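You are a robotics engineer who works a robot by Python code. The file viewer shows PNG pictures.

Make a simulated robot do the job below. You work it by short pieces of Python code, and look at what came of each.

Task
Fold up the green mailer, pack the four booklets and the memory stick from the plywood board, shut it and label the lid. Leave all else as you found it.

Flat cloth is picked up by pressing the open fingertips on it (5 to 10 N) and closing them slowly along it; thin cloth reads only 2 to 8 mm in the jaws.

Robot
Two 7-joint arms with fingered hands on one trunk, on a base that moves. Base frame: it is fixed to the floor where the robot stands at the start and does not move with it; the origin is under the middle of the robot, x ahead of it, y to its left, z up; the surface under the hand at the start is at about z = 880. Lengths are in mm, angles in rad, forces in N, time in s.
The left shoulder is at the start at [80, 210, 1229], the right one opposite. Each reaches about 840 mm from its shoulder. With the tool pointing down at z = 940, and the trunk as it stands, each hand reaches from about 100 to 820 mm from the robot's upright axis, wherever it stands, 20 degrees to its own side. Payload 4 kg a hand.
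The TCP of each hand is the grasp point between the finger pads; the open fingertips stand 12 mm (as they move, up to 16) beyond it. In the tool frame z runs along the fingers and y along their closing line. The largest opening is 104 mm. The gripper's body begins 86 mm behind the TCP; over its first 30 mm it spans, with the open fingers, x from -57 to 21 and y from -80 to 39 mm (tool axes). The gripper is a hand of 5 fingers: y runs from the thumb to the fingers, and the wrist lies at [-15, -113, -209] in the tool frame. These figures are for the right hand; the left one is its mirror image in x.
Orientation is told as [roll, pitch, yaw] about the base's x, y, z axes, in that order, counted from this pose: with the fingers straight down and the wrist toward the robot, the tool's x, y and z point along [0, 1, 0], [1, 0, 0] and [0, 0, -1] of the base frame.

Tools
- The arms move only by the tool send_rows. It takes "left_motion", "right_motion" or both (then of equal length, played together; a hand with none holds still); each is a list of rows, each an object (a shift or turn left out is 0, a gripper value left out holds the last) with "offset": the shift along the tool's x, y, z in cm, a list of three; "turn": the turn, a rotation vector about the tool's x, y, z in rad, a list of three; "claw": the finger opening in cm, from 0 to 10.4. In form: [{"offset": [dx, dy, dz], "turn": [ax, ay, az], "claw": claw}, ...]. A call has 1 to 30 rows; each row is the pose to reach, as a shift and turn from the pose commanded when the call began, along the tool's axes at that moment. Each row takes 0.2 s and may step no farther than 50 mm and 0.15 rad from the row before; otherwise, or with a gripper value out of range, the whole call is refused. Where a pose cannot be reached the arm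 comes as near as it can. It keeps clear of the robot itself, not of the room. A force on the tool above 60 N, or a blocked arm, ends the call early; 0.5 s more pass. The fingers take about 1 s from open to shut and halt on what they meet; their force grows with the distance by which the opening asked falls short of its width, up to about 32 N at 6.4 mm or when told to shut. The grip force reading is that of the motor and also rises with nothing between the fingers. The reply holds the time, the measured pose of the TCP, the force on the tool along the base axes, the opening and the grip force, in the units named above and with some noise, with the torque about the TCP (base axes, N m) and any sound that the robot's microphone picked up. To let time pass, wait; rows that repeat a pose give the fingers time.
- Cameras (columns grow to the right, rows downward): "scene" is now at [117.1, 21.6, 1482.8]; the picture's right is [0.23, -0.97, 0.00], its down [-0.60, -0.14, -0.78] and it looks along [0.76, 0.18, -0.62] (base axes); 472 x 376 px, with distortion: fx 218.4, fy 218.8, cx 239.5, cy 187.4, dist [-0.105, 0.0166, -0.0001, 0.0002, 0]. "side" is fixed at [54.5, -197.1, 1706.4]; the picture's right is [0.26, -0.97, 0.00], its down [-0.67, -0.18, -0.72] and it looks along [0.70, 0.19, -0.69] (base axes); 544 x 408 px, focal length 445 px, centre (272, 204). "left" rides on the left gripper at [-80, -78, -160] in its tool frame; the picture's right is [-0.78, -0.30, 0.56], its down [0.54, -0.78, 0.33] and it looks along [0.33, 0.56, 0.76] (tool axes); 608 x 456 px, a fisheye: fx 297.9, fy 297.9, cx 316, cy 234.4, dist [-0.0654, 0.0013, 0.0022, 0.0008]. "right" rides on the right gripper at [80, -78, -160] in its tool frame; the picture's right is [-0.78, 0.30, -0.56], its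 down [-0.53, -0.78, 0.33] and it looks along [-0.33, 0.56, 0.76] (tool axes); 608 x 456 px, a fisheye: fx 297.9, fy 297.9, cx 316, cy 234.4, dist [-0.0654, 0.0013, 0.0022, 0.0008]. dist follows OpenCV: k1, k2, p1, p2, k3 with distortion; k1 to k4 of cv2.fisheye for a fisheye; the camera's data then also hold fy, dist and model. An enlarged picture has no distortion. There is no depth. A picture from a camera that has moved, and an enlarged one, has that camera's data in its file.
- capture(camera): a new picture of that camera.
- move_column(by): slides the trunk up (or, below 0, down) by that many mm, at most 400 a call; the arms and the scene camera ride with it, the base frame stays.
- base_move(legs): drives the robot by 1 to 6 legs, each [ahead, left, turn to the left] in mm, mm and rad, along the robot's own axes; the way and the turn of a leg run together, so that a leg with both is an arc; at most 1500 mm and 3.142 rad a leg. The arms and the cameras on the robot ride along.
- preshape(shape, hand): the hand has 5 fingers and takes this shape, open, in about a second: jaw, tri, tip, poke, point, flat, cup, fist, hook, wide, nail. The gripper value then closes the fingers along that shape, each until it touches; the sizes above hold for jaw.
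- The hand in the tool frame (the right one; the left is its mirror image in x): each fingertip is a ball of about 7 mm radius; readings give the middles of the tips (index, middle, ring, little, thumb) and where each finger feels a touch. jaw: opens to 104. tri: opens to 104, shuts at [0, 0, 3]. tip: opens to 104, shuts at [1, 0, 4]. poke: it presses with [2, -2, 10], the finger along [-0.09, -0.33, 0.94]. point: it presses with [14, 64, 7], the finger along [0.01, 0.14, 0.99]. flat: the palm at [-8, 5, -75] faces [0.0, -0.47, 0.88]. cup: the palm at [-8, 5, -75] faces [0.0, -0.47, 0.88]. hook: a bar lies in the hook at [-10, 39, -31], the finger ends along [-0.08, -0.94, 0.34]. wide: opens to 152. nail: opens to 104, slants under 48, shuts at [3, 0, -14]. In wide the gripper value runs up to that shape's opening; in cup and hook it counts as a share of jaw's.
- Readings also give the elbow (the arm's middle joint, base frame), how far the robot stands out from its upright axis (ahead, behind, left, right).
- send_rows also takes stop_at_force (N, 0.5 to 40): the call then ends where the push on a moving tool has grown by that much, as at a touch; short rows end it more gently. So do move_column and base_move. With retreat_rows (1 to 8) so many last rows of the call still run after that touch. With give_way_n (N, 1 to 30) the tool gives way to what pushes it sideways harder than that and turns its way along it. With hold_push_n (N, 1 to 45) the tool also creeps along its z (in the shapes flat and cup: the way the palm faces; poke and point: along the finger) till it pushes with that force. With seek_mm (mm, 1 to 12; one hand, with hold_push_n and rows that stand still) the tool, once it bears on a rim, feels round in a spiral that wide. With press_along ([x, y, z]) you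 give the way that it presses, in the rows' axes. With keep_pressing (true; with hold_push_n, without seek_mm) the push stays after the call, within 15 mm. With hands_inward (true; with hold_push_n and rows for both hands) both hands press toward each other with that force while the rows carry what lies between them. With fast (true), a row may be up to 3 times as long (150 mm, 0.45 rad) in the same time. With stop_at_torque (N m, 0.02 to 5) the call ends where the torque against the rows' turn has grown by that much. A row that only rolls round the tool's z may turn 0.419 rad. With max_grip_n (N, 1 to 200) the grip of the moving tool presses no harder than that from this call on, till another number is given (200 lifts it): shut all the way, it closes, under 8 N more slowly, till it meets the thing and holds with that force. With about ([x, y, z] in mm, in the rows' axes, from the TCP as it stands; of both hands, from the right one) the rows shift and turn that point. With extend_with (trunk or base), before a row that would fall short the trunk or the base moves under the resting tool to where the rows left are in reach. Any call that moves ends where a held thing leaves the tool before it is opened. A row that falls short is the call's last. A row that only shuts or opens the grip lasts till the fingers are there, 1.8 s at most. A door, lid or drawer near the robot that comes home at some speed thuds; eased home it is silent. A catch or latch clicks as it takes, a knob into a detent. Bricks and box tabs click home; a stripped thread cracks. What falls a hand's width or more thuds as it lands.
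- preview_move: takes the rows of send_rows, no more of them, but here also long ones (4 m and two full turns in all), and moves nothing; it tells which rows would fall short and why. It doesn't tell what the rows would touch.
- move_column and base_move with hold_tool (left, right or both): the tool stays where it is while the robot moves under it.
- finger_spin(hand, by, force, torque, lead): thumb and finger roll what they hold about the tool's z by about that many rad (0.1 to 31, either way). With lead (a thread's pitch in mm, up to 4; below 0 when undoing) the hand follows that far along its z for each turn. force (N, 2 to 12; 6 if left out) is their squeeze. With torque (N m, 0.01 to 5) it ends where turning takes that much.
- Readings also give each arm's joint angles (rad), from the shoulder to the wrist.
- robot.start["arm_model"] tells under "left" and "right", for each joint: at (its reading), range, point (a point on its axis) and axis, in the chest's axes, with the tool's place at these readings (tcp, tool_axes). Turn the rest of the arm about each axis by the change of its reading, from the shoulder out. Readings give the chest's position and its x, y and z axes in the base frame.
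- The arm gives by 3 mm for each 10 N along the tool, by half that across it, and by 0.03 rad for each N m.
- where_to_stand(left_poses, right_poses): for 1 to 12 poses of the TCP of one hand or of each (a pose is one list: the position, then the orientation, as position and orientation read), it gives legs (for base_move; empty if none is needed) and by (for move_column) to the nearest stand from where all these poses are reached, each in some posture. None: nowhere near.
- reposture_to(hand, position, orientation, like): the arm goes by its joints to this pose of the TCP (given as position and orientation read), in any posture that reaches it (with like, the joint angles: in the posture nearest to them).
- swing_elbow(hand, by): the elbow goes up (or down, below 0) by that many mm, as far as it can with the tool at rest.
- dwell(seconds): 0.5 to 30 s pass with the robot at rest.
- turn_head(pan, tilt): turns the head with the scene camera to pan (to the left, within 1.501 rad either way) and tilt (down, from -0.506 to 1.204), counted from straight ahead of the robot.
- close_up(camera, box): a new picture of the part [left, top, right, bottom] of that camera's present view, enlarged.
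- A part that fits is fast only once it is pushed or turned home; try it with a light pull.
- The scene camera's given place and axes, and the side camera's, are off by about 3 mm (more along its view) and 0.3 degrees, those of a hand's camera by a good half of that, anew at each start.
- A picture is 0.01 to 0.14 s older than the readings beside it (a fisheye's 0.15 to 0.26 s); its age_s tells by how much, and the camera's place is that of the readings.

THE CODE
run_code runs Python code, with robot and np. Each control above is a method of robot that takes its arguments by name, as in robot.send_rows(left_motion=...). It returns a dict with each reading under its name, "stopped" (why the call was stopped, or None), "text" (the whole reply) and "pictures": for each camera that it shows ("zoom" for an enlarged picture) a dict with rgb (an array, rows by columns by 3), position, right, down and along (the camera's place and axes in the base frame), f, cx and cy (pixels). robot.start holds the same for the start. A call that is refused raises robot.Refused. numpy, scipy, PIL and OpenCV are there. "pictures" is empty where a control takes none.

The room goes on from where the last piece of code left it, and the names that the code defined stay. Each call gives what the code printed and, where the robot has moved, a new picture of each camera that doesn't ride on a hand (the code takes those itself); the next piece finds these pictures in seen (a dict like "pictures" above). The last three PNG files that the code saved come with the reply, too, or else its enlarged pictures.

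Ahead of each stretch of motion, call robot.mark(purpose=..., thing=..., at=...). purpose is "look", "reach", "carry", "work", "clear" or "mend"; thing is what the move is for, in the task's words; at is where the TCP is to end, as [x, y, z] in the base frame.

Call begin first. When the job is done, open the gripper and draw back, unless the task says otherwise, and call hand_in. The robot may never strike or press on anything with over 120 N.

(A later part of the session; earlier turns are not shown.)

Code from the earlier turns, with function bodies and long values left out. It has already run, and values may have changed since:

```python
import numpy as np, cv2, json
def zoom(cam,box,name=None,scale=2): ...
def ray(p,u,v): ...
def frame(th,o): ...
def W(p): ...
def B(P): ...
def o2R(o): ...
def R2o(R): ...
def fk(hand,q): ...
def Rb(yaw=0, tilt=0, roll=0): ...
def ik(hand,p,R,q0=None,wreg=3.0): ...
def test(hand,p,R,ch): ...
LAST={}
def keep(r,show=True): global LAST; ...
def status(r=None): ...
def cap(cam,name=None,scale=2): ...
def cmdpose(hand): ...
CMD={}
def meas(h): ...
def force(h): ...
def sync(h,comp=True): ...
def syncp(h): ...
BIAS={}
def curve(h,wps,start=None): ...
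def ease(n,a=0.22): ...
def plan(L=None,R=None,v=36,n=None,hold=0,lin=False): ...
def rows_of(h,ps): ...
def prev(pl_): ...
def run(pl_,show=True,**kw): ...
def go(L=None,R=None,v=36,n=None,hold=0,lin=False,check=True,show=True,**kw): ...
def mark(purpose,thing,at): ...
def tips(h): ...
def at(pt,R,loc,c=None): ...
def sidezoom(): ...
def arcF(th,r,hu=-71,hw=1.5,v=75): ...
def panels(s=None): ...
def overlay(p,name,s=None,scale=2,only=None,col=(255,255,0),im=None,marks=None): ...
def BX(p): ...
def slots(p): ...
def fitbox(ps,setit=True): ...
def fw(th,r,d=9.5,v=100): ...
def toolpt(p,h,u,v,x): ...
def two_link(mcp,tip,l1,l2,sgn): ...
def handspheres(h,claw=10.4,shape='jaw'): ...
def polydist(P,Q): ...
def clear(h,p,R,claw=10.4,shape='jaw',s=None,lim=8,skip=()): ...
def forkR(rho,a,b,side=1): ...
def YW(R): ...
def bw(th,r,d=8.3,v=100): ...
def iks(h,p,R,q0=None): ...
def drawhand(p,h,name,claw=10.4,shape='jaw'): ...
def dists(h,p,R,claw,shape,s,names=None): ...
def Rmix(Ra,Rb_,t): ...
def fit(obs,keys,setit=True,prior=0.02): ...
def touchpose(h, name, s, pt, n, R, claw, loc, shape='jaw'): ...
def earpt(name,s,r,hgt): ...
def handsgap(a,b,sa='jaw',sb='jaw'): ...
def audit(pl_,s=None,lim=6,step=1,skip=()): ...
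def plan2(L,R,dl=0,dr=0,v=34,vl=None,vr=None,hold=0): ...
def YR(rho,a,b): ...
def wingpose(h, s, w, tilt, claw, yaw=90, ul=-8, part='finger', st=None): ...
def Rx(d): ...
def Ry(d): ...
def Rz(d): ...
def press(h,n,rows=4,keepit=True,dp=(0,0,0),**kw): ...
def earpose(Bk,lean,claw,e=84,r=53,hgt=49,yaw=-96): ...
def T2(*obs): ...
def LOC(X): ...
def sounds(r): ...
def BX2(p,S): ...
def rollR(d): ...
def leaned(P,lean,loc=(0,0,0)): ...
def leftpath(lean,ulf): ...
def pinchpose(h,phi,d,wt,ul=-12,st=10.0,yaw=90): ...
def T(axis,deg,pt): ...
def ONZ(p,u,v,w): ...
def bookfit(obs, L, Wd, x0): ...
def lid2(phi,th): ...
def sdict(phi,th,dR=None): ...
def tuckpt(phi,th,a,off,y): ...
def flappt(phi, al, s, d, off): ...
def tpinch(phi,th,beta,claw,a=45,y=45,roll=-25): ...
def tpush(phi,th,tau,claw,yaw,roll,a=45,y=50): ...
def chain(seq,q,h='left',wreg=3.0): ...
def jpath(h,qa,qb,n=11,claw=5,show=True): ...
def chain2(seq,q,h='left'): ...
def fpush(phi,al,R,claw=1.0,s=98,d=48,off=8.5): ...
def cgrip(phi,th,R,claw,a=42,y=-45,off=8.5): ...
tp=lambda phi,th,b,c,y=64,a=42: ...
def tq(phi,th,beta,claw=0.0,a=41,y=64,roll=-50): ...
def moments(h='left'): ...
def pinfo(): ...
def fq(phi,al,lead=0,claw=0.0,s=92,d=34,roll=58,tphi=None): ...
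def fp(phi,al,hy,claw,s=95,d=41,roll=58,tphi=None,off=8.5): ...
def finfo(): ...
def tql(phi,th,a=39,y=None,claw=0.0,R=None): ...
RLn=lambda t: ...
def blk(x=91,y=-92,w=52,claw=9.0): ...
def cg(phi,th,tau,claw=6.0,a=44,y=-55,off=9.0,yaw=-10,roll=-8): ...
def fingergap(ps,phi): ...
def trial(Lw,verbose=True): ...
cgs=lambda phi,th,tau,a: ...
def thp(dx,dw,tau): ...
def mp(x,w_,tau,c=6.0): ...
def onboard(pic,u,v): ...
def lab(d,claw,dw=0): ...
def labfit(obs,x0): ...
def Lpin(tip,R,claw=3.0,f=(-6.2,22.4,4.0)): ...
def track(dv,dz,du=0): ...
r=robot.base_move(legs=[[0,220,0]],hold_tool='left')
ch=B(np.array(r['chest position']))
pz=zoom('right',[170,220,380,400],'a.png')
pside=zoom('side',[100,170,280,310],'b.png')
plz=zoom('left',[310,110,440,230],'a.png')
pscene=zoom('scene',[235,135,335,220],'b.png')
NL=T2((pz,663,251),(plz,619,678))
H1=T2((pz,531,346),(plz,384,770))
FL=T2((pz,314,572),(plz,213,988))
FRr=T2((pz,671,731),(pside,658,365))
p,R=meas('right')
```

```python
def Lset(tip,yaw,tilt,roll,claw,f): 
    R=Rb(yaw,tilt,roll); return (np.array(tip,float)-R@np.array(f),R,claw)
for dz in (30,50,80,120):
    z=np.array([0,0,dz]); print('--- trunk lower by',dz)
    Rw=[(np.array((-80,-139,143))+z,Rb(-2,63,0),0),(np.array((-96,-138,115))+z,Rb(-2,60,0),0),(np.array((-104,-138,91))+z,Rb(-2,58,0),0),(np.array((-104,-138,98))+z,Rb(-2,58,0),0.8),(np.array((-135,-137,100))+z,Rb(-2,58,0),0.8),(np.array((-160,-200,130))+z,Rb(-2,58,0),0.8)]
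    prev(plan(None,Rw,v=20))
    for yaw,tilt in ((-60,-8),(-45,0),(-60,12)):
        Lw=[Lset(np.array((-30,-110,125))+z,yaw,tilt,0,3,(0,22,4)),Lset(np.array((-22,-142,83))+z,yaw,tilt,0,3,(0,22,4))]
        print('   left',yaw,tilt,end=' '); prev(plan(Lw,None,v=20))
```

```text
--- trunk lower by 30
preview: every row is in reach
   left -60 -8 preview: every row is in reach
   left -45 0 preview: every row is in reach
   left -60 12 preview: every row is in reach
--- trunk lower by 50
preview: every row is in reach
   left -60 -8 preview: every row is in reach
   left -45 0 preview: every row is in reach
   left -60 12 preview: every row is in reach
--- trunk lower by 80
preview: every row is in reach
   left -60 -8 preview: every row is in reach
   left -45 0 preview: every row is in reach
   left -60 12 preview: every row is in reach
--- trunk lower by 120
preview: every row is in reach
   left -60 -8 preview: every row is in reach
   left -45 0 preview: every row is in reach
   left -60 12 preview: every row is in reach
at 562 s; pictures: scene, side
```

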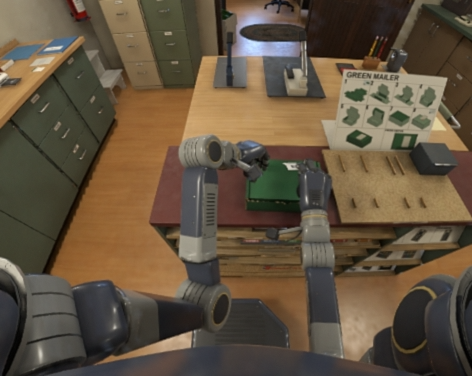

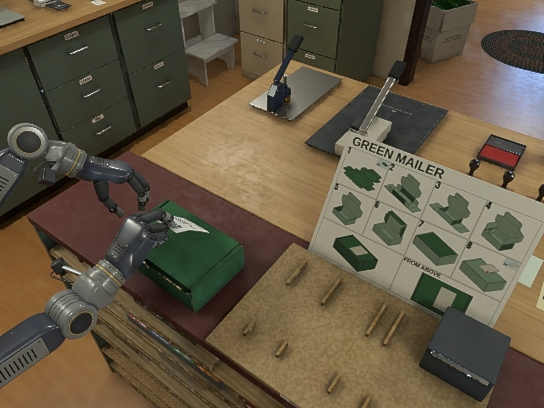

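```python
z=np.array([0,0,25.])
def Rlay(z=np.zeros(3)): return [(np.array((-78.5,-140.6,146))+z,Rb(-2,66,0),0),(np.array((-96.5,-140.1,119))+z,Rb(-2,63,0),0),(np.array((-103.5,-139.8,94))+z,Rb(-2,60,0),0)]
ok=prev(plan(None,Rlay(z)+[(np.array((-104,-140,91))+z,Rb(-2,60,0),0),(np.array((-104,-140,98))+z,Rb(-2,60,0),0.8),(np.array((-135,-139,100))+z,Rb(-2,60,0),0.8),(np.array((-160,-200,130))+z,Rb(-2,60,0),0.8)],v=20))
if ok:
    mark('carry','label',(-98,-144,151))
    r=robot.move_column(by=-25); keep(r)
    ch=B(np.array(r['chest position'])); syncp('left'); syncp('right')
    print(ch,CMD['right'][0],CMD['left'][0])
    RPr=Rb(-47,0,0)
    Lw=[((-45,-85,135),RPr,4.0)]
    pl_=plan(Lw,Rlay(),v=9); print(len(pl_['right']))
    audit(pl_,lim=8)
    print('press gap',handsgap((np.array([-43,-141,87.]),RPr,4.0),(np.array([-104,-140,92.]),Rb(-2,60,0),0.0)))
    pz=zoom('right',[170,220,380,400],'a.png')
    pl=cap('left','b.png')
```

```text
preview: every row is in reach
t=562.6 stopped=None
 L p=[-95.77 -26.48 126.1 ] rpy=[-10.26  -9.91 -34.92] F=[-0.44  0.58  0.3 ] w=29.6 g=0.0 q=[-1.01, 0.57, 0.81, 1.75, 0.08, -1.46, -0.41] elb=[-437.   99.  138.]
 R p=[ -98.4  -143.81  150.7 ] rpy=[  0.11 -65.83  -2.03] F=[ 0.2  -0.24  0.3 ] w=0.5 g=12.1 q=[0.52, -0.46, -0.47, 1.91, 2.79, -0.3, -2.99] elb=[-638. -123.  137.]
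  * right_touch: [[7.6, 0.7, 2.5], [-9.7, 1.2, 1.3], None, None, [-0.1, 1.8, 2.6]]
[-581.6   20.   398. ] [ -97.08 -142.15  150.62] [-93.9  -25.2  125.04]
13
10 gap 59 R[-102. -140.  101.]: t1:F=7 t1:lid=7 t1:tuck=8
11 gap 61 R[-103. -140.   97.]: t1:F=3 t1:lid=3 t1:tuck=4 t2:lid=4 t2:tuck=5 tT:lid=6 t2:F=7
12 gap 62 R[-104. -140.   94.]: t1:lid=1 t1:F=1 t1:tuck=1 t2:lid=2 t2:tuck=3 tT:lid=4 t2:F=5
preview: every row is in reach
press gap 18.446184944034155
at 563 s; pictures: scene, side, a.png, b.png
```

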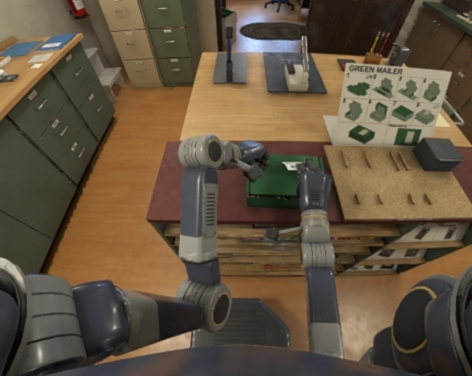

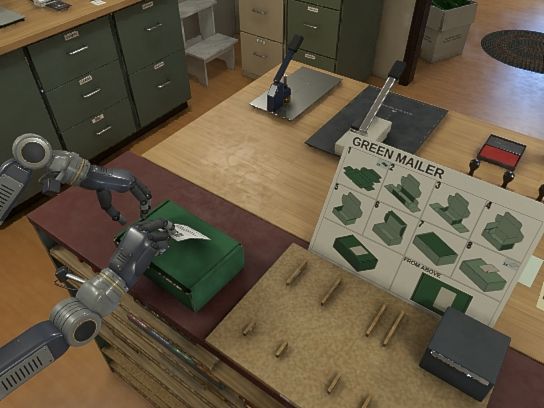

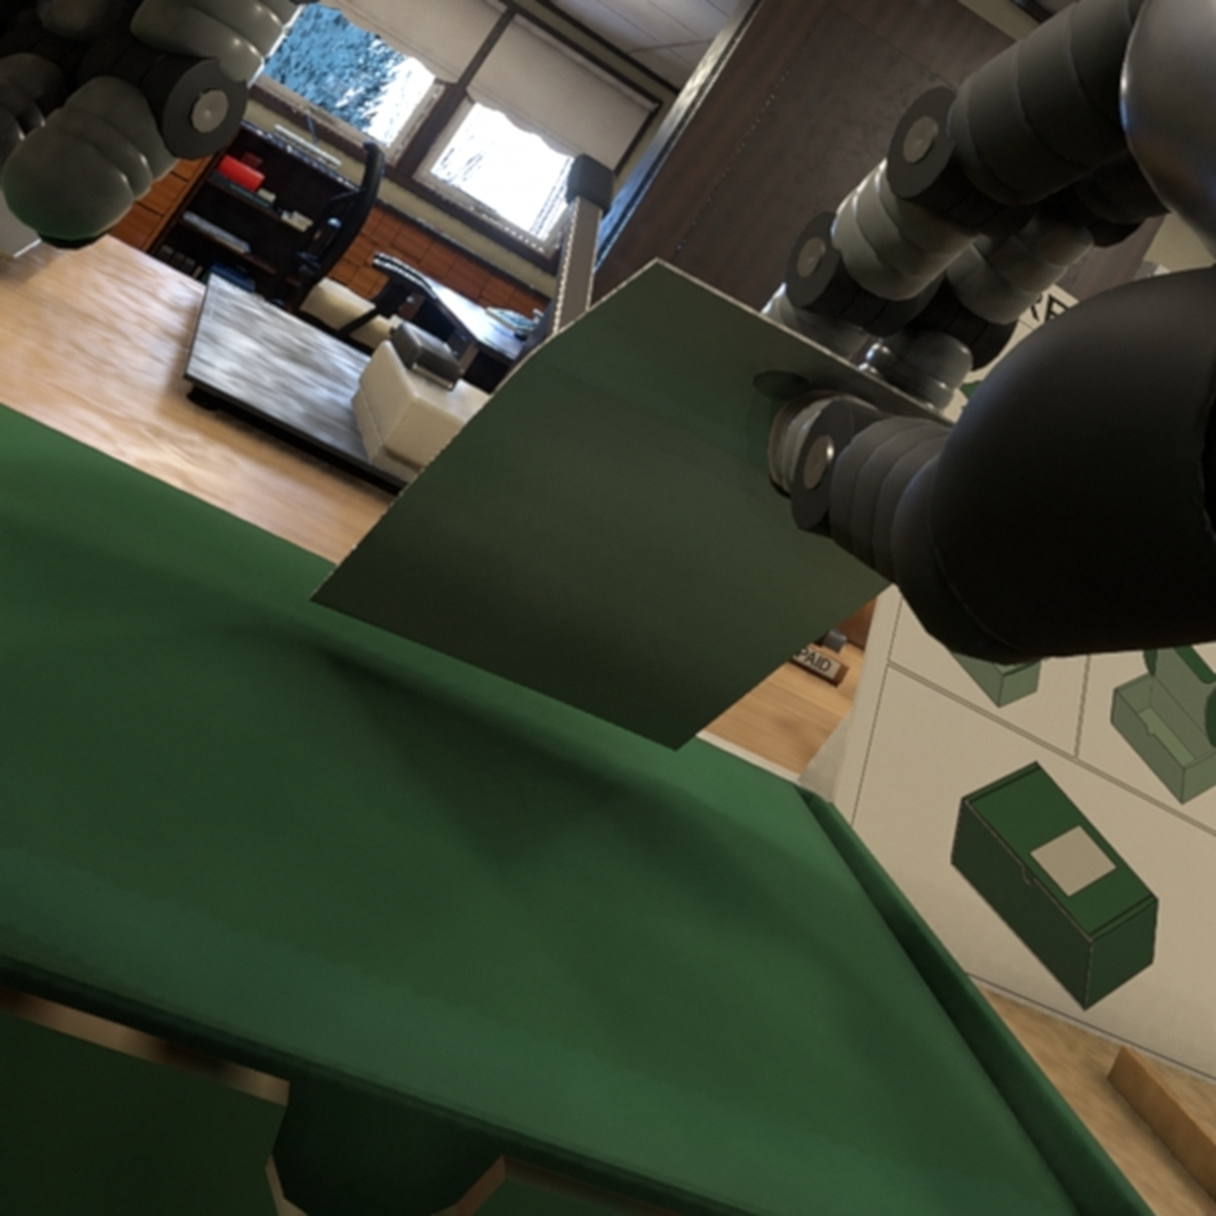

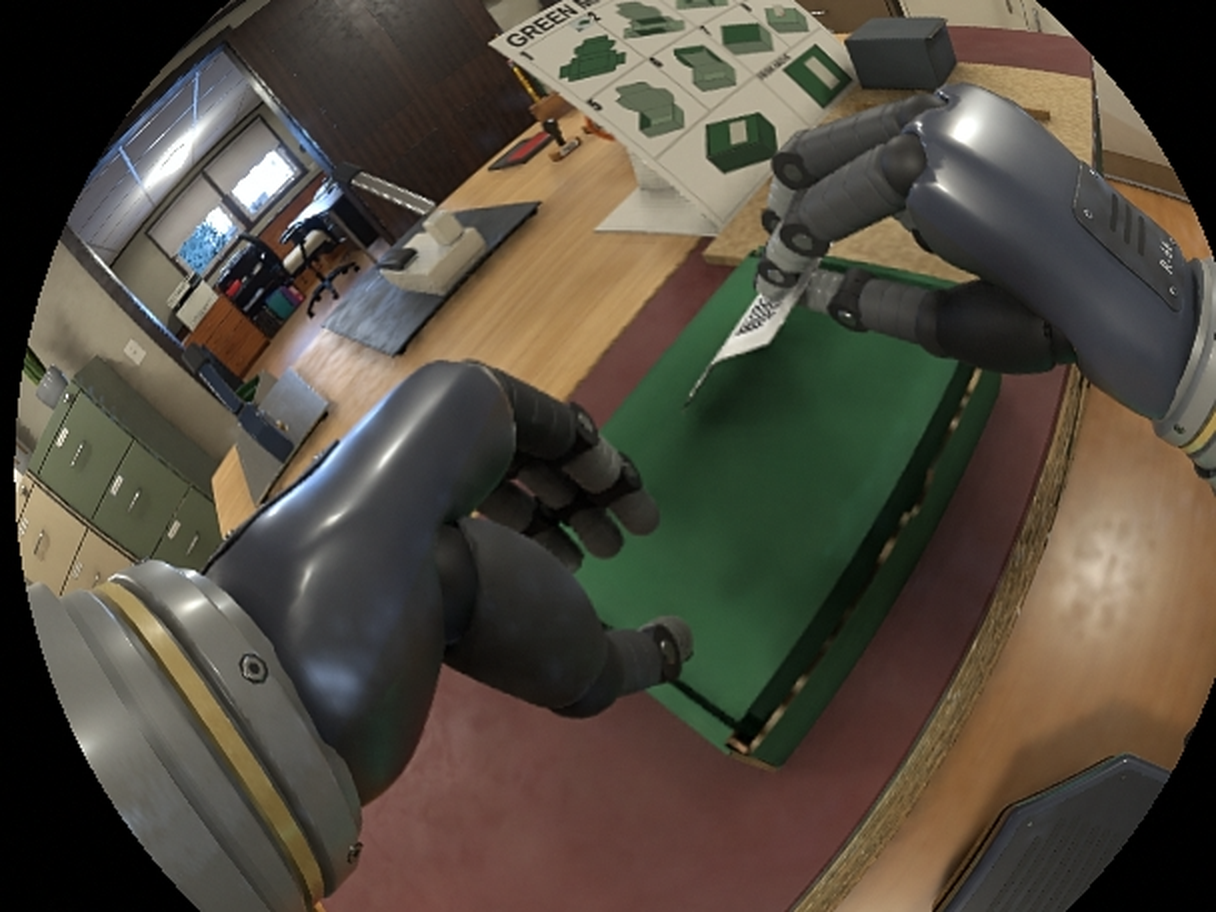

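```python
p,R=meas('right'); E=[]
for (u,v,xx) in ((310,600,37.9),(676,750,-36.6)):
    o,d=ray(pz,u/2-.25,v/2-.25); o2=B(o); d2=B(o+d)-o2; ot=(o2-p)@R; dt=d2@R
    t=(xx-ot[0])/dt[0]; E.append(o2+t*d2); print('tool',ot+t*dt,'table',E[-1])
print('FL tri',T2((pz,310,600),(pl,685,407)))
Em=np.mean(E,0); off=CMD['right'][0]-p
tgt=np.array([-3.0,-142.6,77.0])
rel=Em-p; rad=np.hypot(rel[0],rel[2]); print(rel,rad)
def arc(w,extra): 
    du=np.sqrt((rad+extra)**2-(w-tgt[2])**2); return np.array([tgt[0]-du,-142.6-rel[1]+np.tan(np.radians(2))*(du-rel[0]),w])+off
w0=tgt[2]-rel[2]
P0=CMD['right'][0]; A=arc(w0,0)
ps=[(P0+(A-P0)*[.3,.3,0],Rb(-2,66,0),0),(P0+(A-P0)*[.75,.75,0],Rb(-2,66,0),0),(A+[0,0,2],Rb(-2,66,0),0)]
for s in (0.06,0.2,0.36,0.53,0.7,0.85,0.95,1.0):
    w=w0+(94-w0)*s; ps.append((arc(w,0.5+2.0*min(1,2*s)),Rb(-2,66-6*s,0),0))
pl_=plan(Lw,None,n=len(ps)); pl_['right']=ps
for a in ps: print(a[0].round(1))
if audit(pl_,lim=3):
    mark('carry','label',ps[-1][0])
    r=run(pl_)
    print([l for l in r['text'].split('\n') if 'right_' in l and ('finger' in l or 'touch' in l) or 'sound' in l])
    pz=zoom('right',[170,220,380,400],'a.png')
    pside=zoom('side',[100,170,280,310],'b.png')
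    pl=cap('left','c.png')
```

```text
tool [ 37.9  -38.28  82.57] table [ -37.49 -107.89   82.  ]
tool [-36.6  -33.73  91.51] table [ -29.99 -182.68   82.43]
FL tri (array([ -19.16, -114.01,   78.  ]), [2.4, 2.4])
[ 64.66  -1.47 -68.48] 94.1856751664727
[ -87.9 -141.3  150.6]
[ -74.  -140.1  150.6]
[ -66.3 -139.5  147.4]
[ -70.5 -139.3  142.3]
[ -77.4 -139.1  135.1]
[ -83.8 -138.9  126.9]
[ -89.1 -138.7  118.1]
[ -92.8 -138.5  109.4]
[ -95.2 -138.5  101.6]
[ -96.4 -138.4   96.5]
[ -96.9 -138.4   93.9]
9 gap 54 R[ -96. -138.   96.]: t1:F=2 t1:lid=3
10 gap 56 R[ -97. -138.   94.]: t1:F=-0 t1:lid=0 t2:lid=2 t1:tuck=3
preview: every row is in reach
t=565.6 stopped=stopped in row 11 (right hand): the arm was blocked (arm near the robot's body); the commanded pose is now the measured one
 L p=[-47.4  -84.39 135.5 ] rpy=[ -0.46  -0.29 -46.27] F=[ 0.67 -0.07 -0.2 ] w=39.5 g=0.1 q=[-0.87, 0.87, 0.59, 1.32, -0.15, -1.49, -0.52] elb=[-371.   59.  192.]
 R p=[ -96.66 -140.79  101.4 ] rpy=[  0.17 -60.56  -1.92] F=[-0.02 -1.08  0.2 ] w=0.4 g=11.8 q=[0.58, -0.47, -0.49, 1.81, 2.73, -0.31, -2.94] elb=[-634. -115.  139.]
  * right_touch: [[8.0, 0.6, 3.0], [-8.9, 2.4, 1.4], None, None, [-0.5, 0.9, 2.6]]
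  * left joints allow a turn about the tool's z of: [1.396, -2.094]
  * right joints allow a turn about the tool's z of: [0.0, -2.269]
  * stops so far: 1
  * stopped in row 11 (right hand): the arm was blocked (arm near the robot's body); the commanded pose is now the measured one
['right_fingertips: [[9.1, 5.2, 4.3], [-8.7, 6.6, 3.3], [-24.7, -3.2, -66.0], [-36.5, -6.3, -71.0], [-0.6, -5.3, 2.4]]', 'right_touch: [[8.0, 0.6, 3.0], [-8.9, 2.4, 1.4], -, -, [-0.5, 0.9, 2.6]]']
at 566 s; pictures: scene, side, a.png, b.png, c.png
```

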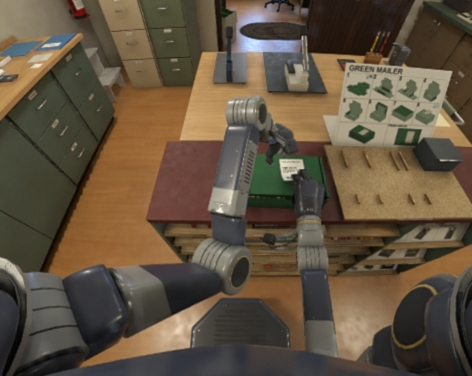

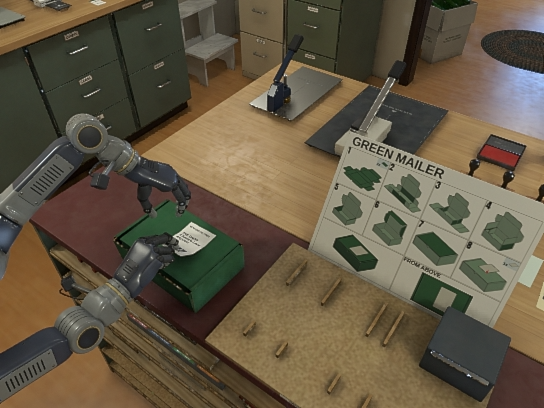

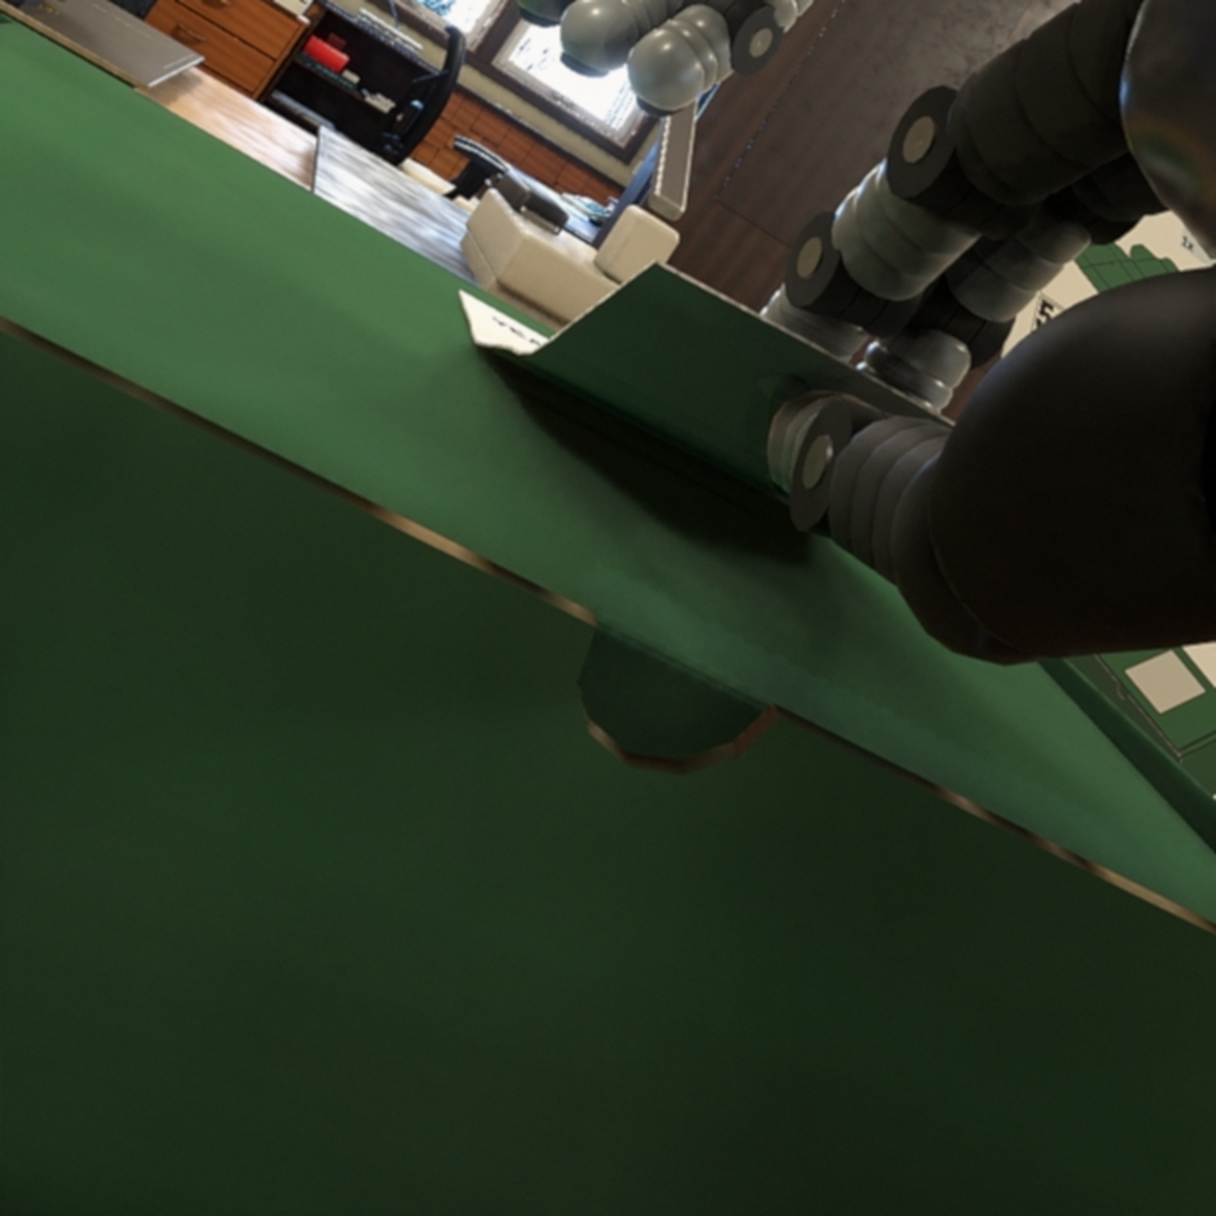

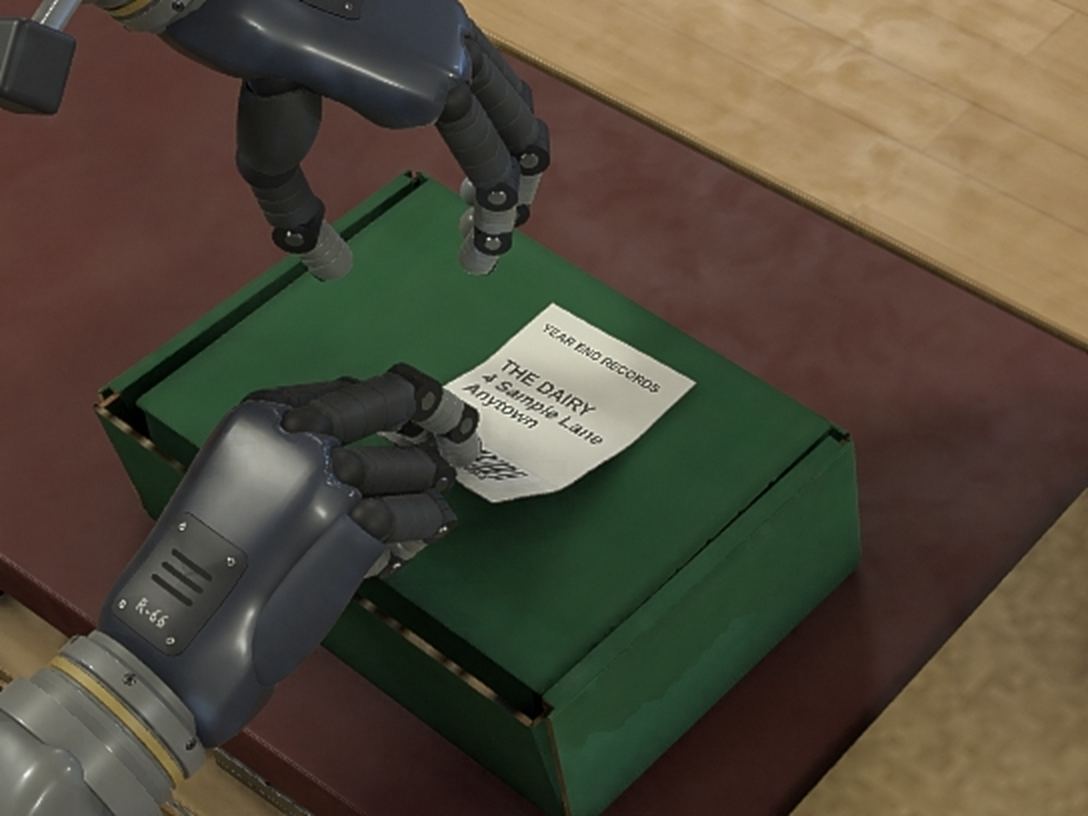

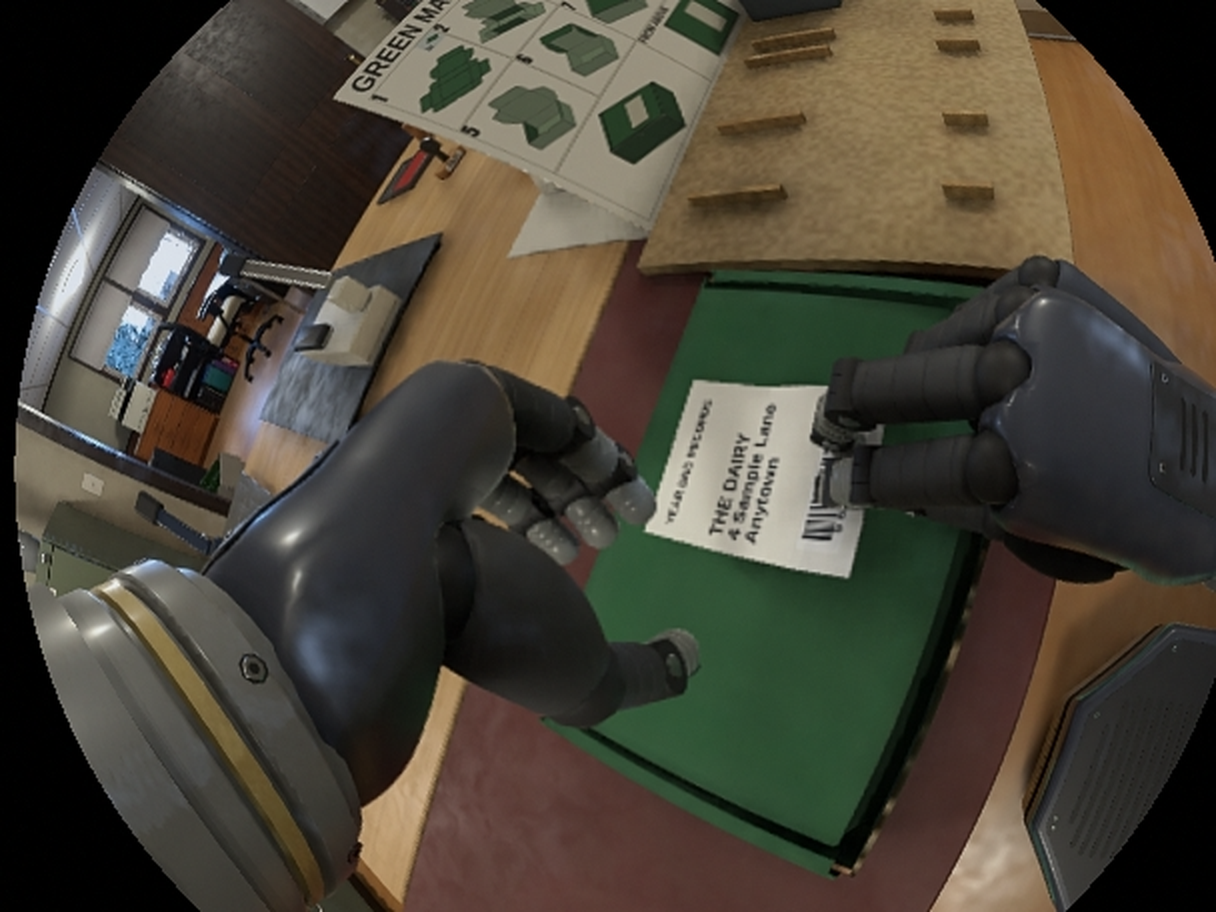

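```python
plz=zoom('left',[300,160,460,320],'a.png')
FL=T2((pside,551,303),(pl,644,531)); FRr=T2((pside,696,383),(pl,693,380)); print(FL,FRr)
print('side onz',ONZ(pside,551,303,77.3),ONZ(pside,696,383,77.3),'left onz',ONZ(pl,644,531,77.3),ONZ(pl,693,380,77.3))
print('lid corners side: BL,BR,FR,FL',[ONZ(pside,u,v,w).round(1) for u,v,w in ((429,179,77),(833,424,77),(541,691,74),(139,399,74))])
print('lid left cam BR, FL',ONZ(pl,706,286,77),ONZ(pl,838,833,74))
print(CMD['right'][0],meas('right')[0], LAST['chest position'])
print(LAST['text'])
```

```text
(array([  -2.18, -104.25,   78.03]), [1.9, 1.9]) (array([  -0.84, -179.98,   78.01]), [1.9, 1.9])
side onz [  -4.01 -104.73   77.3 ] [  -2.66 -180.38   77.3 ] left onz [   0.76 -104.27   77.3 ] [   2.06 -180.66   77.3 ]
lid corners side: BL,BR,FR,FL [array([ 19.3, -12.6,  77. ]), array([  12.3, -236.7,   77. ]), array([-142.4, -230.1,   74. ]), array([-133.7,   -8.4,   74. ])]
lid left cam BR, FL [  13.63 -236.91   77.  ] [-128.91  -11.53   74.  ]
[ -96.17 -139.24   99.93] [ -96.66 -140.79  101.4 ] [211.3, 494.3, 1276.6]
time_s: 565.6
left_position: [672.5, 206.2, 1015.5]
left_orientation: [-0.008, -0.005, -1.174]
left_wrist_force: [0.6, -0.3, -0.2]
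left_moment: [-0.04, 0.05, 0.0]
left_width: 39.5
left_gripper_force: 0.1
left_shape: jaw
left_fingertips: [[-6.0, 26.0, 4.1], [10.8, 26.3, 3.8], [26.7, 26.8, 0.7], [41.9, 29.0, -11.9], [-0.4, -27.1, 3.3]]
left_joint angles: [-0.873, 0.874, 0.592, 1.321, -0.15, -1.491, -0.52]
left_elbow: [422.1, 455.8, 1072.1]
right_position: [606.3, 171.2, 981.4]
right_orientation: [0.003, -1.057, -0.4]
right_wrist_force: [-0.4, -1.0, 0.2]
right_moment: [0.02, 0.0, 0.02]
right_width: 0.4
right_gripper_force: 11.8
right_shape: tri
right_fingertips: [[9.1, 5.2, 4.3], [-8.7, 6.6, 3.3], [-24.7, -3.2, -66.0], [-36.5, -6.3, -71.0], [-0.6, -5.3, 2.4]]
right_touch: [[8.0, 0.6, 3.0], [-8.9, 2.4, 1.4], -, -, [-0.5, 0.9, 2.6]]
right_joint angles: [0.583, -0.468, -0.489, 1.812, 2.726, -0.314, -2.943]
right_elbow: [114.3, 387.7, 1019.3]
left joints allow a turn about the tool's z of: [1.396, -2.094]
right joints allow a turn about the tool's z of: [0.0, -2.269]
trunk travel left (down, up): [-652.0, 188.0]
robot x, y, heading: [207.9, 495.8, -0.36]
stands out: [605.0, 270.0, 300.0, 300.0]
chest position: [211.3, 494.3, 1276.6]
chest axes: [[0.9358, -0.3526, -0.0018], [0.3526, 0.9358, 0.0007], [0.0014, -0.0013, 1.0]]
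head pan, tilt: [0.002, 0.979]
stops so far: 1
stopped in row 11 (right hand): the arm was blocked (arm near the robot's body); the commanded pose is now the measured one
at 566 s; pictures: a.png
```

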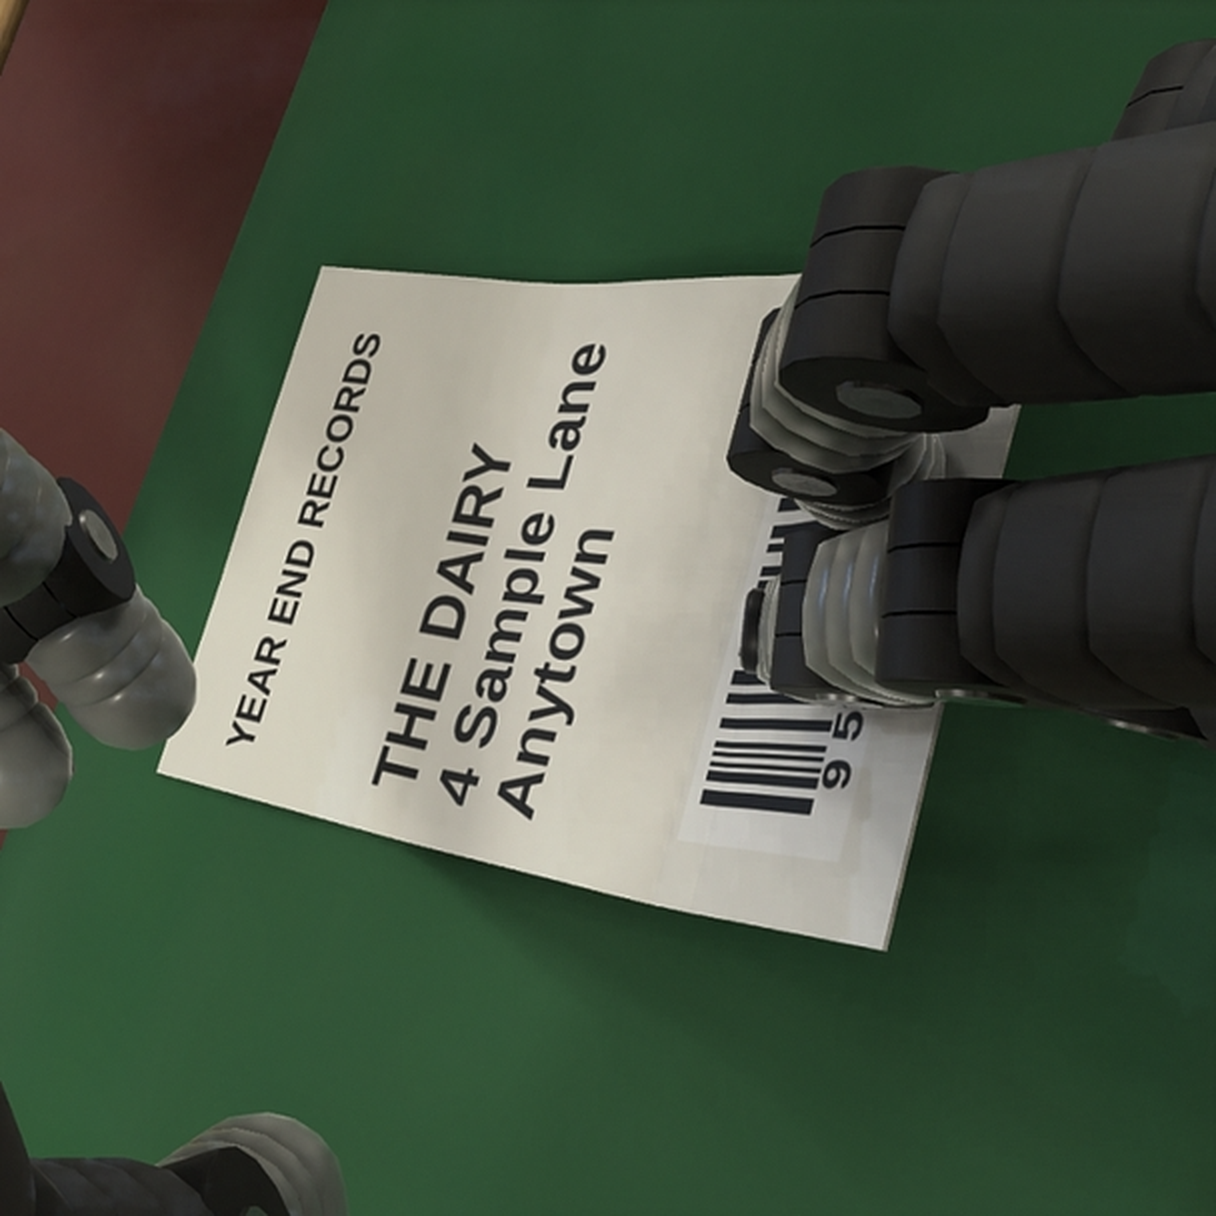

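```python
P,R=CMD['right']
for dz in (0,25,50):
    z=np.array([0,0,dz]); print('dz',dz)
    prev(plan(None,[(P+z+[-1,3,-2],Rb(-4.5,60,0),0)],n=4))
    prev(plan(None,[(P+z+[-1,0,3],Rb(-2,60,0),0.9),(P+z+[-30,-4,5],Rb(-1,59,0),0.9),(P+z+[-50,-70,35],Rb(4,55,0),3)],v=14))
    prev(plan(None,[(P+z+[-1,3,-2],Rb(-4.5,60,0),0),(P+z+[-1,3,3],Rb(-4.5,60,0),0.9),(P+z+[-30,-1,5],Rb(-2,59,0),0.9),(P+z+[-50,-70,35],Rb(4,55,0),3)],v=8))
```

```text
dz 0
preview: right hand would fall short: row 4 (row 4: the arm would meet the robot's body; short by 4.0 mm and 0.052 rad; another posture of the arm reaches the last pose; with extend_with the robot looks for a place from which the rows are in reach)
preview: every row is in reach
preview: right hand would fall short: row 3, 4, 5, 6 (row 3: the arm would meet the robot's body; short by 3.0 mm and 0.052 rad; another posture of the arm reaches the last pose; with extend_with the robot looks for a place from which the rows are in reach)
dz 25
preview: right hand would fall short: row 2, 3, 4 (row 2: the arm would meet the robot's body; short by 7.0 mm and 0.017 rad; another posture of the arm reaches the last pose; with extend_with the robot looks for a place from which the rows are in reach)
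preview: every row is in reach
preview: right hand would fall short: row 2, 3, 4, 5, 6, 7, 8 (row 2: the arm would meet the robot's body; short by 4.0 mm and 0.017 rad; another posture of the arm reaches the last pose; with extend_with the robot looks for a place from which the rows are in reach)
dz 50
preview: right hand would fall short: row 2, 3, 4 (row 2: the arm would meet the robot's body; short by 14.0 mm and 0.017 rad; another posture of the arm reaches the last pose; with extend_with the robot looks for a place from which the rows are in reach)
preview: every row is in reach
preview: right hand would fall short: row 3, 4, 5, 6, 7, 8, 9, 10, 11 (row 3: the arm would meet the robot's body; short by 4.0 mm and 0.0 rad; another posture of the arm reaches the last pose; with extend_with the robot looks for a place from which the rows are in reach)
at 566 s; pictures: scene, side
```

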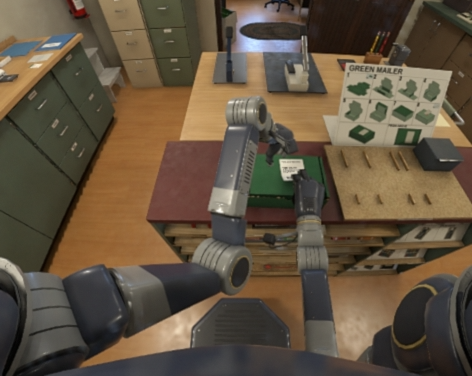

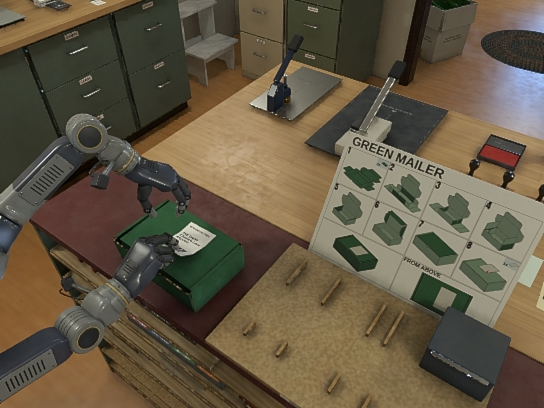

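```python
a,b=ONZ(plz,157,772,77.3),ONZ(plz,322,266,77.3); c,d=ONZ(plz,0,850,77),ONZ(plz,327,0,77)
print('far edge yaw',np.degrees(np.arctan2(-(a-b)[0],(a-b)[1])),'lid back yaw',np.degrees(np.arctan2(-(c-d)[0],(c-d)[1])),a,b,c,d)
RP=Rb(-50,-11,0); fm=np.array([2.4,26.3,4.0])
tip=np.array([-21.5,-142,88.5])
P1=tip-RP@fm+[1.5,0,0]
Lw=[(P1+[-2,10,20],Rb(-49,-8,0),4.0),(P1,RP,4.0)]
pl_=plan(Lw,None,v=14); print(len(pl_['left']),P1)
if audit(pl_,lim=2):
    mark('work','label',P1-[0,0,4])
    r=run(pl_)
    if not r['stopped']:
        r=press('left',8,rows=5)
        print([l for l in r['text'].split('\n') if 'sound' in l or 'push' in l])
        p,R=meas('left')
        for t in r['left_fingertips']: print((p+R@np.array(t)).round(1))
    pside=zoom('side',[100,170,280,310],'a.png')
    pz=zoom('right',[170,220,380,400],'b.png')
```

```text
far edge yaw 0.951808317917889 lid back yaw -2.083280494877737 [  -0.34 -103.97   77.3 ] [   0.92 -180.14   77.3 ] [ 21.44 -87.4   77.  ] [  16.47 -224.16   77.  ]
6 [ -37.94 -124.35   97.44]
preview: every row is in reach
t=567.9 stopped=None
 L p=[ -39.85 -125.84   97.2 ] rpy=[  0.11  11.   -49.87] F=[ 0.2  -0.24 -0.1 ] w=39.5 g=0.0 q=[-0.82, 1.03, 0.51, 0.9, -0.25, -1.43, -0.45] elb=[-338.   45.  228.]
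 R p=[ -96.59 -140.98  101.4 ] rpy=[  0.17 -60.62  -2.03] F=[-0.07 -0.67  0.4 ] w=0.4 g=11.8 q=[0.58, -0.47, -0.49, 1.81, 2.72, -0.32, -2.94] elb=[-634. -115.  139.]
  * right_touch: [[7.9, 0.8, 3.3], [-9.1, 1.9, 1.8], None, None, [-0.1, 1.1, 3.1]]
  * left joints allow a turn about the tool's z of: [0.873, -1.396]
  * stops so far: 1
t=569.1 stopped=None
 L p=[ -38.56 -126.41   90.7 ] rpy=[ -0.06  10.37 -49.87] F=[0.22 0.83 8.1 ] w=38.7 g=0.0 q=[-0.82, 1.02, 0.51, 0.89, -0.24, -1.4, -0.46] elb=[-341.   45.  224.]
 R p=[ -97.03 -140.4   101.5 ] rpy=[  0.29 -60.62  -2.03] F=[ 0.19 -0.78  0.2 ] w=0.2 g=12.0 q=[0.58, -0.47, -0.49, 1.81, 2.73, -0.32, -2.94] elb=[-634. -115.  139.]
  * left_mean force: [0.01, -0.15, 3.54]
  * left_still pressing with: 8
  * left_touch: [[-8.9, 26.0, 12.4], [12.1, 24.0, 10.9], None, None, None]
  * right_mean force: [-0.3, -0.83, 0.21]
  * right_touch: [[9.0, 1.3, 2.7], [-9.2, 1.3, 1.7], None, None, [1.0, 0.8, 3.1]]
  * left joints allow a turn about the tool's z of: [0.698, -1.396]
  * stops so far: 1
[]
[ -27.6 -149.4   82.1]
[ -14.  -138.8   83. ]
[  -1.2 -129.3   85.2]
[  13.2 -122.8   97.1]
[ -56.4 -105.8   92.3]
at 569 s; pictures: scene, side, a.png, b.png
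```

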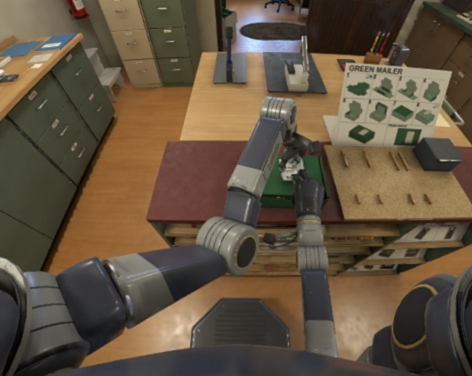

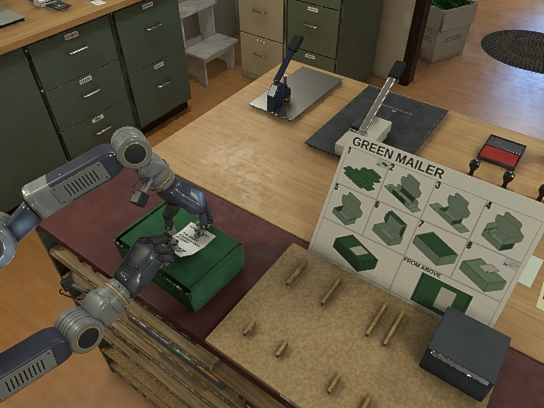

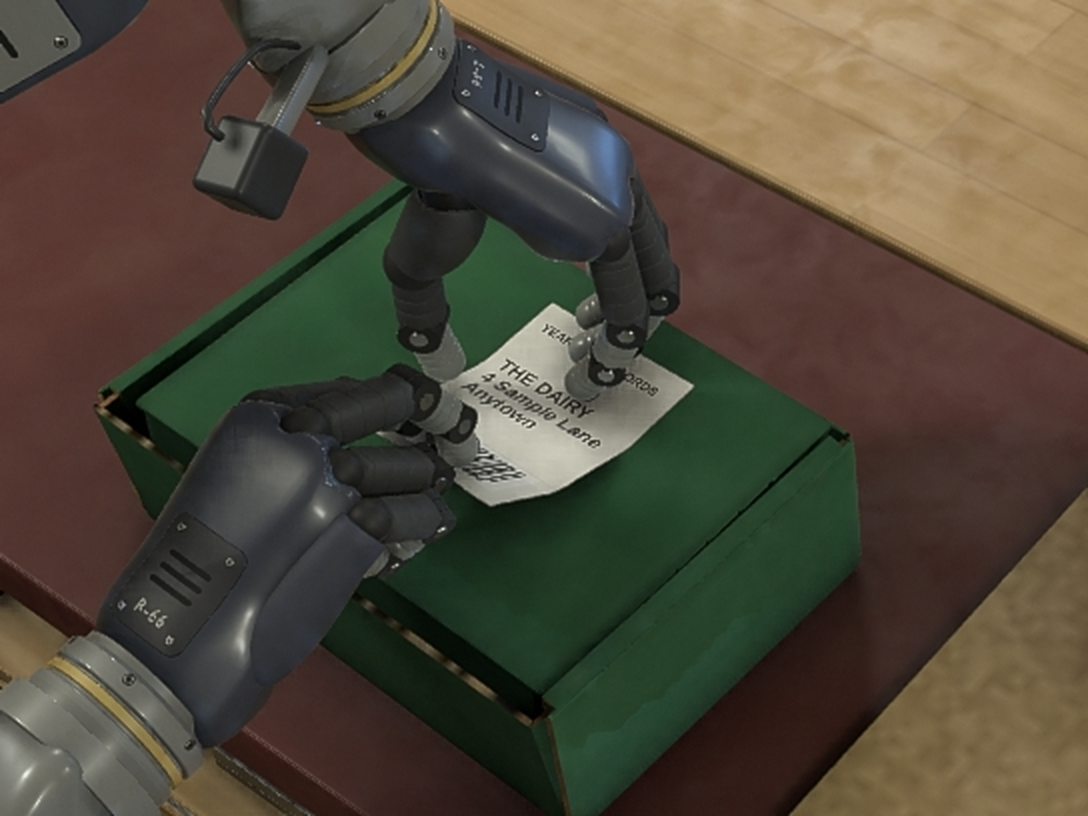

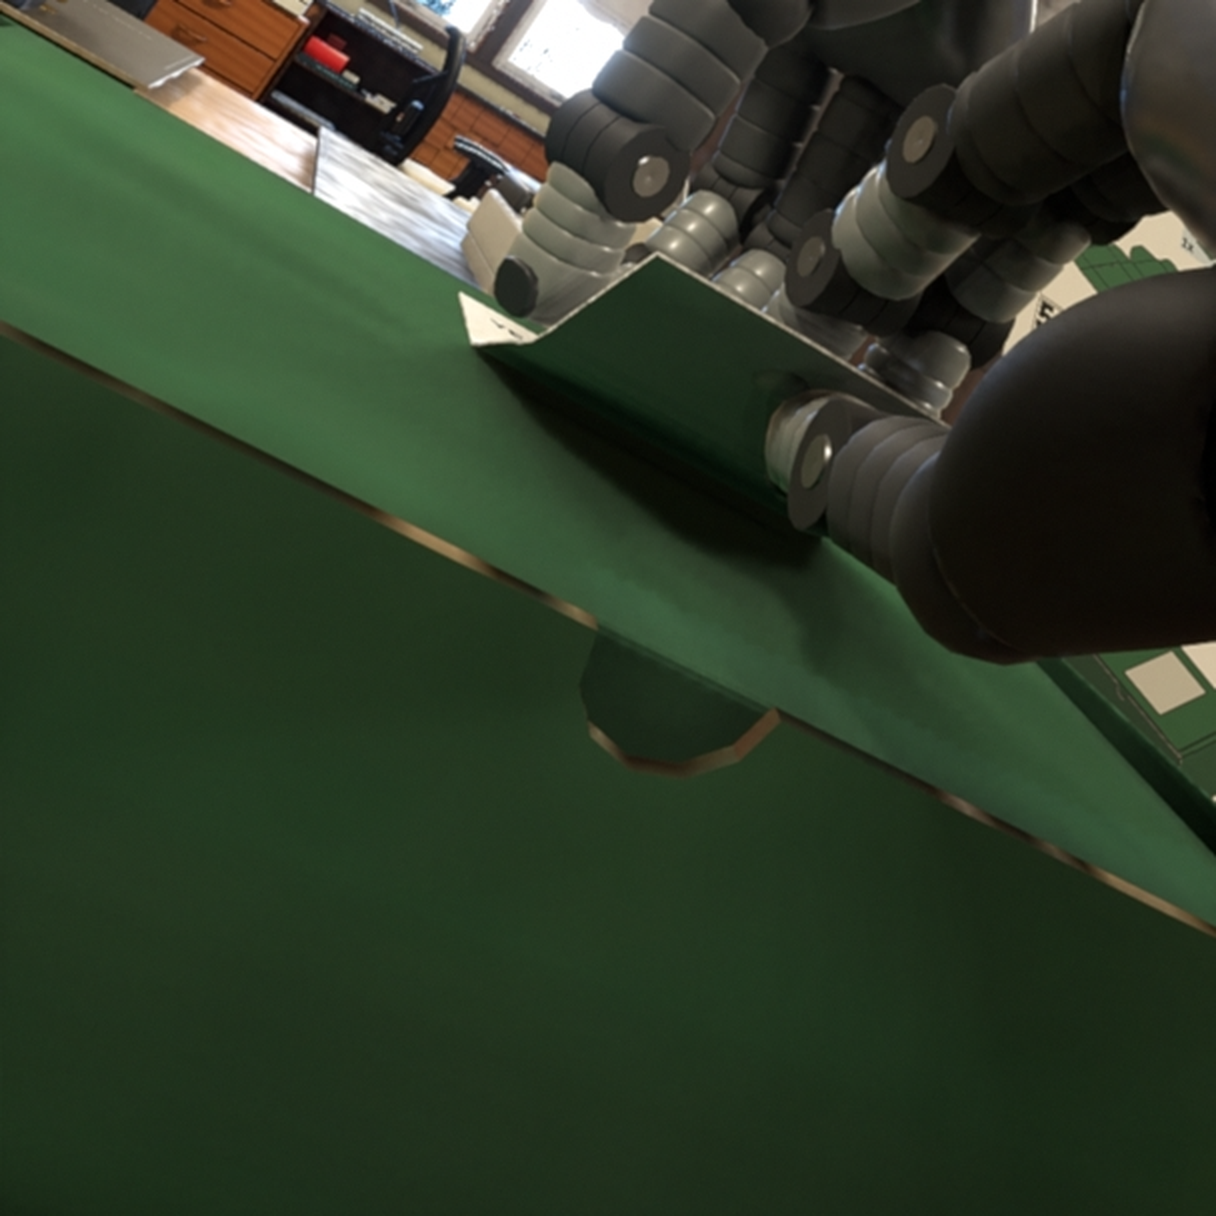

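```python
P,R=CMD['right']
ps=[(P+[0,-0.5,2],Rb(-2,60,0),1.0),(P+[-1,-1,4],Rb(-2,60,0),1.0),(P+[-5,-3,5],Rb(-1.5,60,0),1.0),(P+[-14,-7,5],Rb(-0.5,60,0),1.0),(P+[-26,-13,5],Rb(1,60,0),1.0),(P+[-38,-23,6],Rb(3,60,0),1.2),(P+[-48,-42,12],Rb(5,60,0),2.0),(P+[-56,-70,24],Rb(7,60,0),3.2),(P+[-62,-104,38],Rb(8,60,0),4.6),(P+[-66,-136,50],Rb(9,60,0),6),(P+[-68,-158,57],Rb(10,60,0),7),(P+[-69,-166,60],Rb(10,60,0),7.5)]
pl_={'right':ps}
if audit(pl_,lim=4):
    mark('clear','label',ps[-1][0])
    r=run(pl_)
    print([l for l in r['text'].split('\n') if 'sound' in l or 'push' in l])
    pside=zoom('side',[100,170,280,310],'a.png')
    pz=cap('right','b.png')
    pl=cap('left','c.png')
```

```text
preview: every row is in reach
t=572.6 stopped=None
 L p=[ -38.69 -127.75   92.3 ] rpy=[ -0.11  10.14 -49.93] F=[ 0.97 -1.13  6.9 ] w=40.3 g=0.1 q=[-0.82, 1.02, 0.51, 0.9, -0.24, -1.41, -0.46] elb=[-342.   45.  226.]
 R p=[-166.47 -306.62  160.4 ] rpy=[  0.17 -60.1    9.6 ] F=[0.32 0.01 0.4 ] w=74.9 g=0.1 q=[-0.28, -0.55, 0.87, 1.95, 2.17, -0.68, -1.72] elb=[-666. -222.  146.]
  * left_still pressing with: 8
  * left_touch: [[-8.8, 29.0, 12.3], None, None, None, None]
  * right joints allow a turn about the tool's z of: [1.92, -3.665]
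  * stops so far: 1
[]
at 573 s; pictures: scene, side, a.png, b.png, c.png
```

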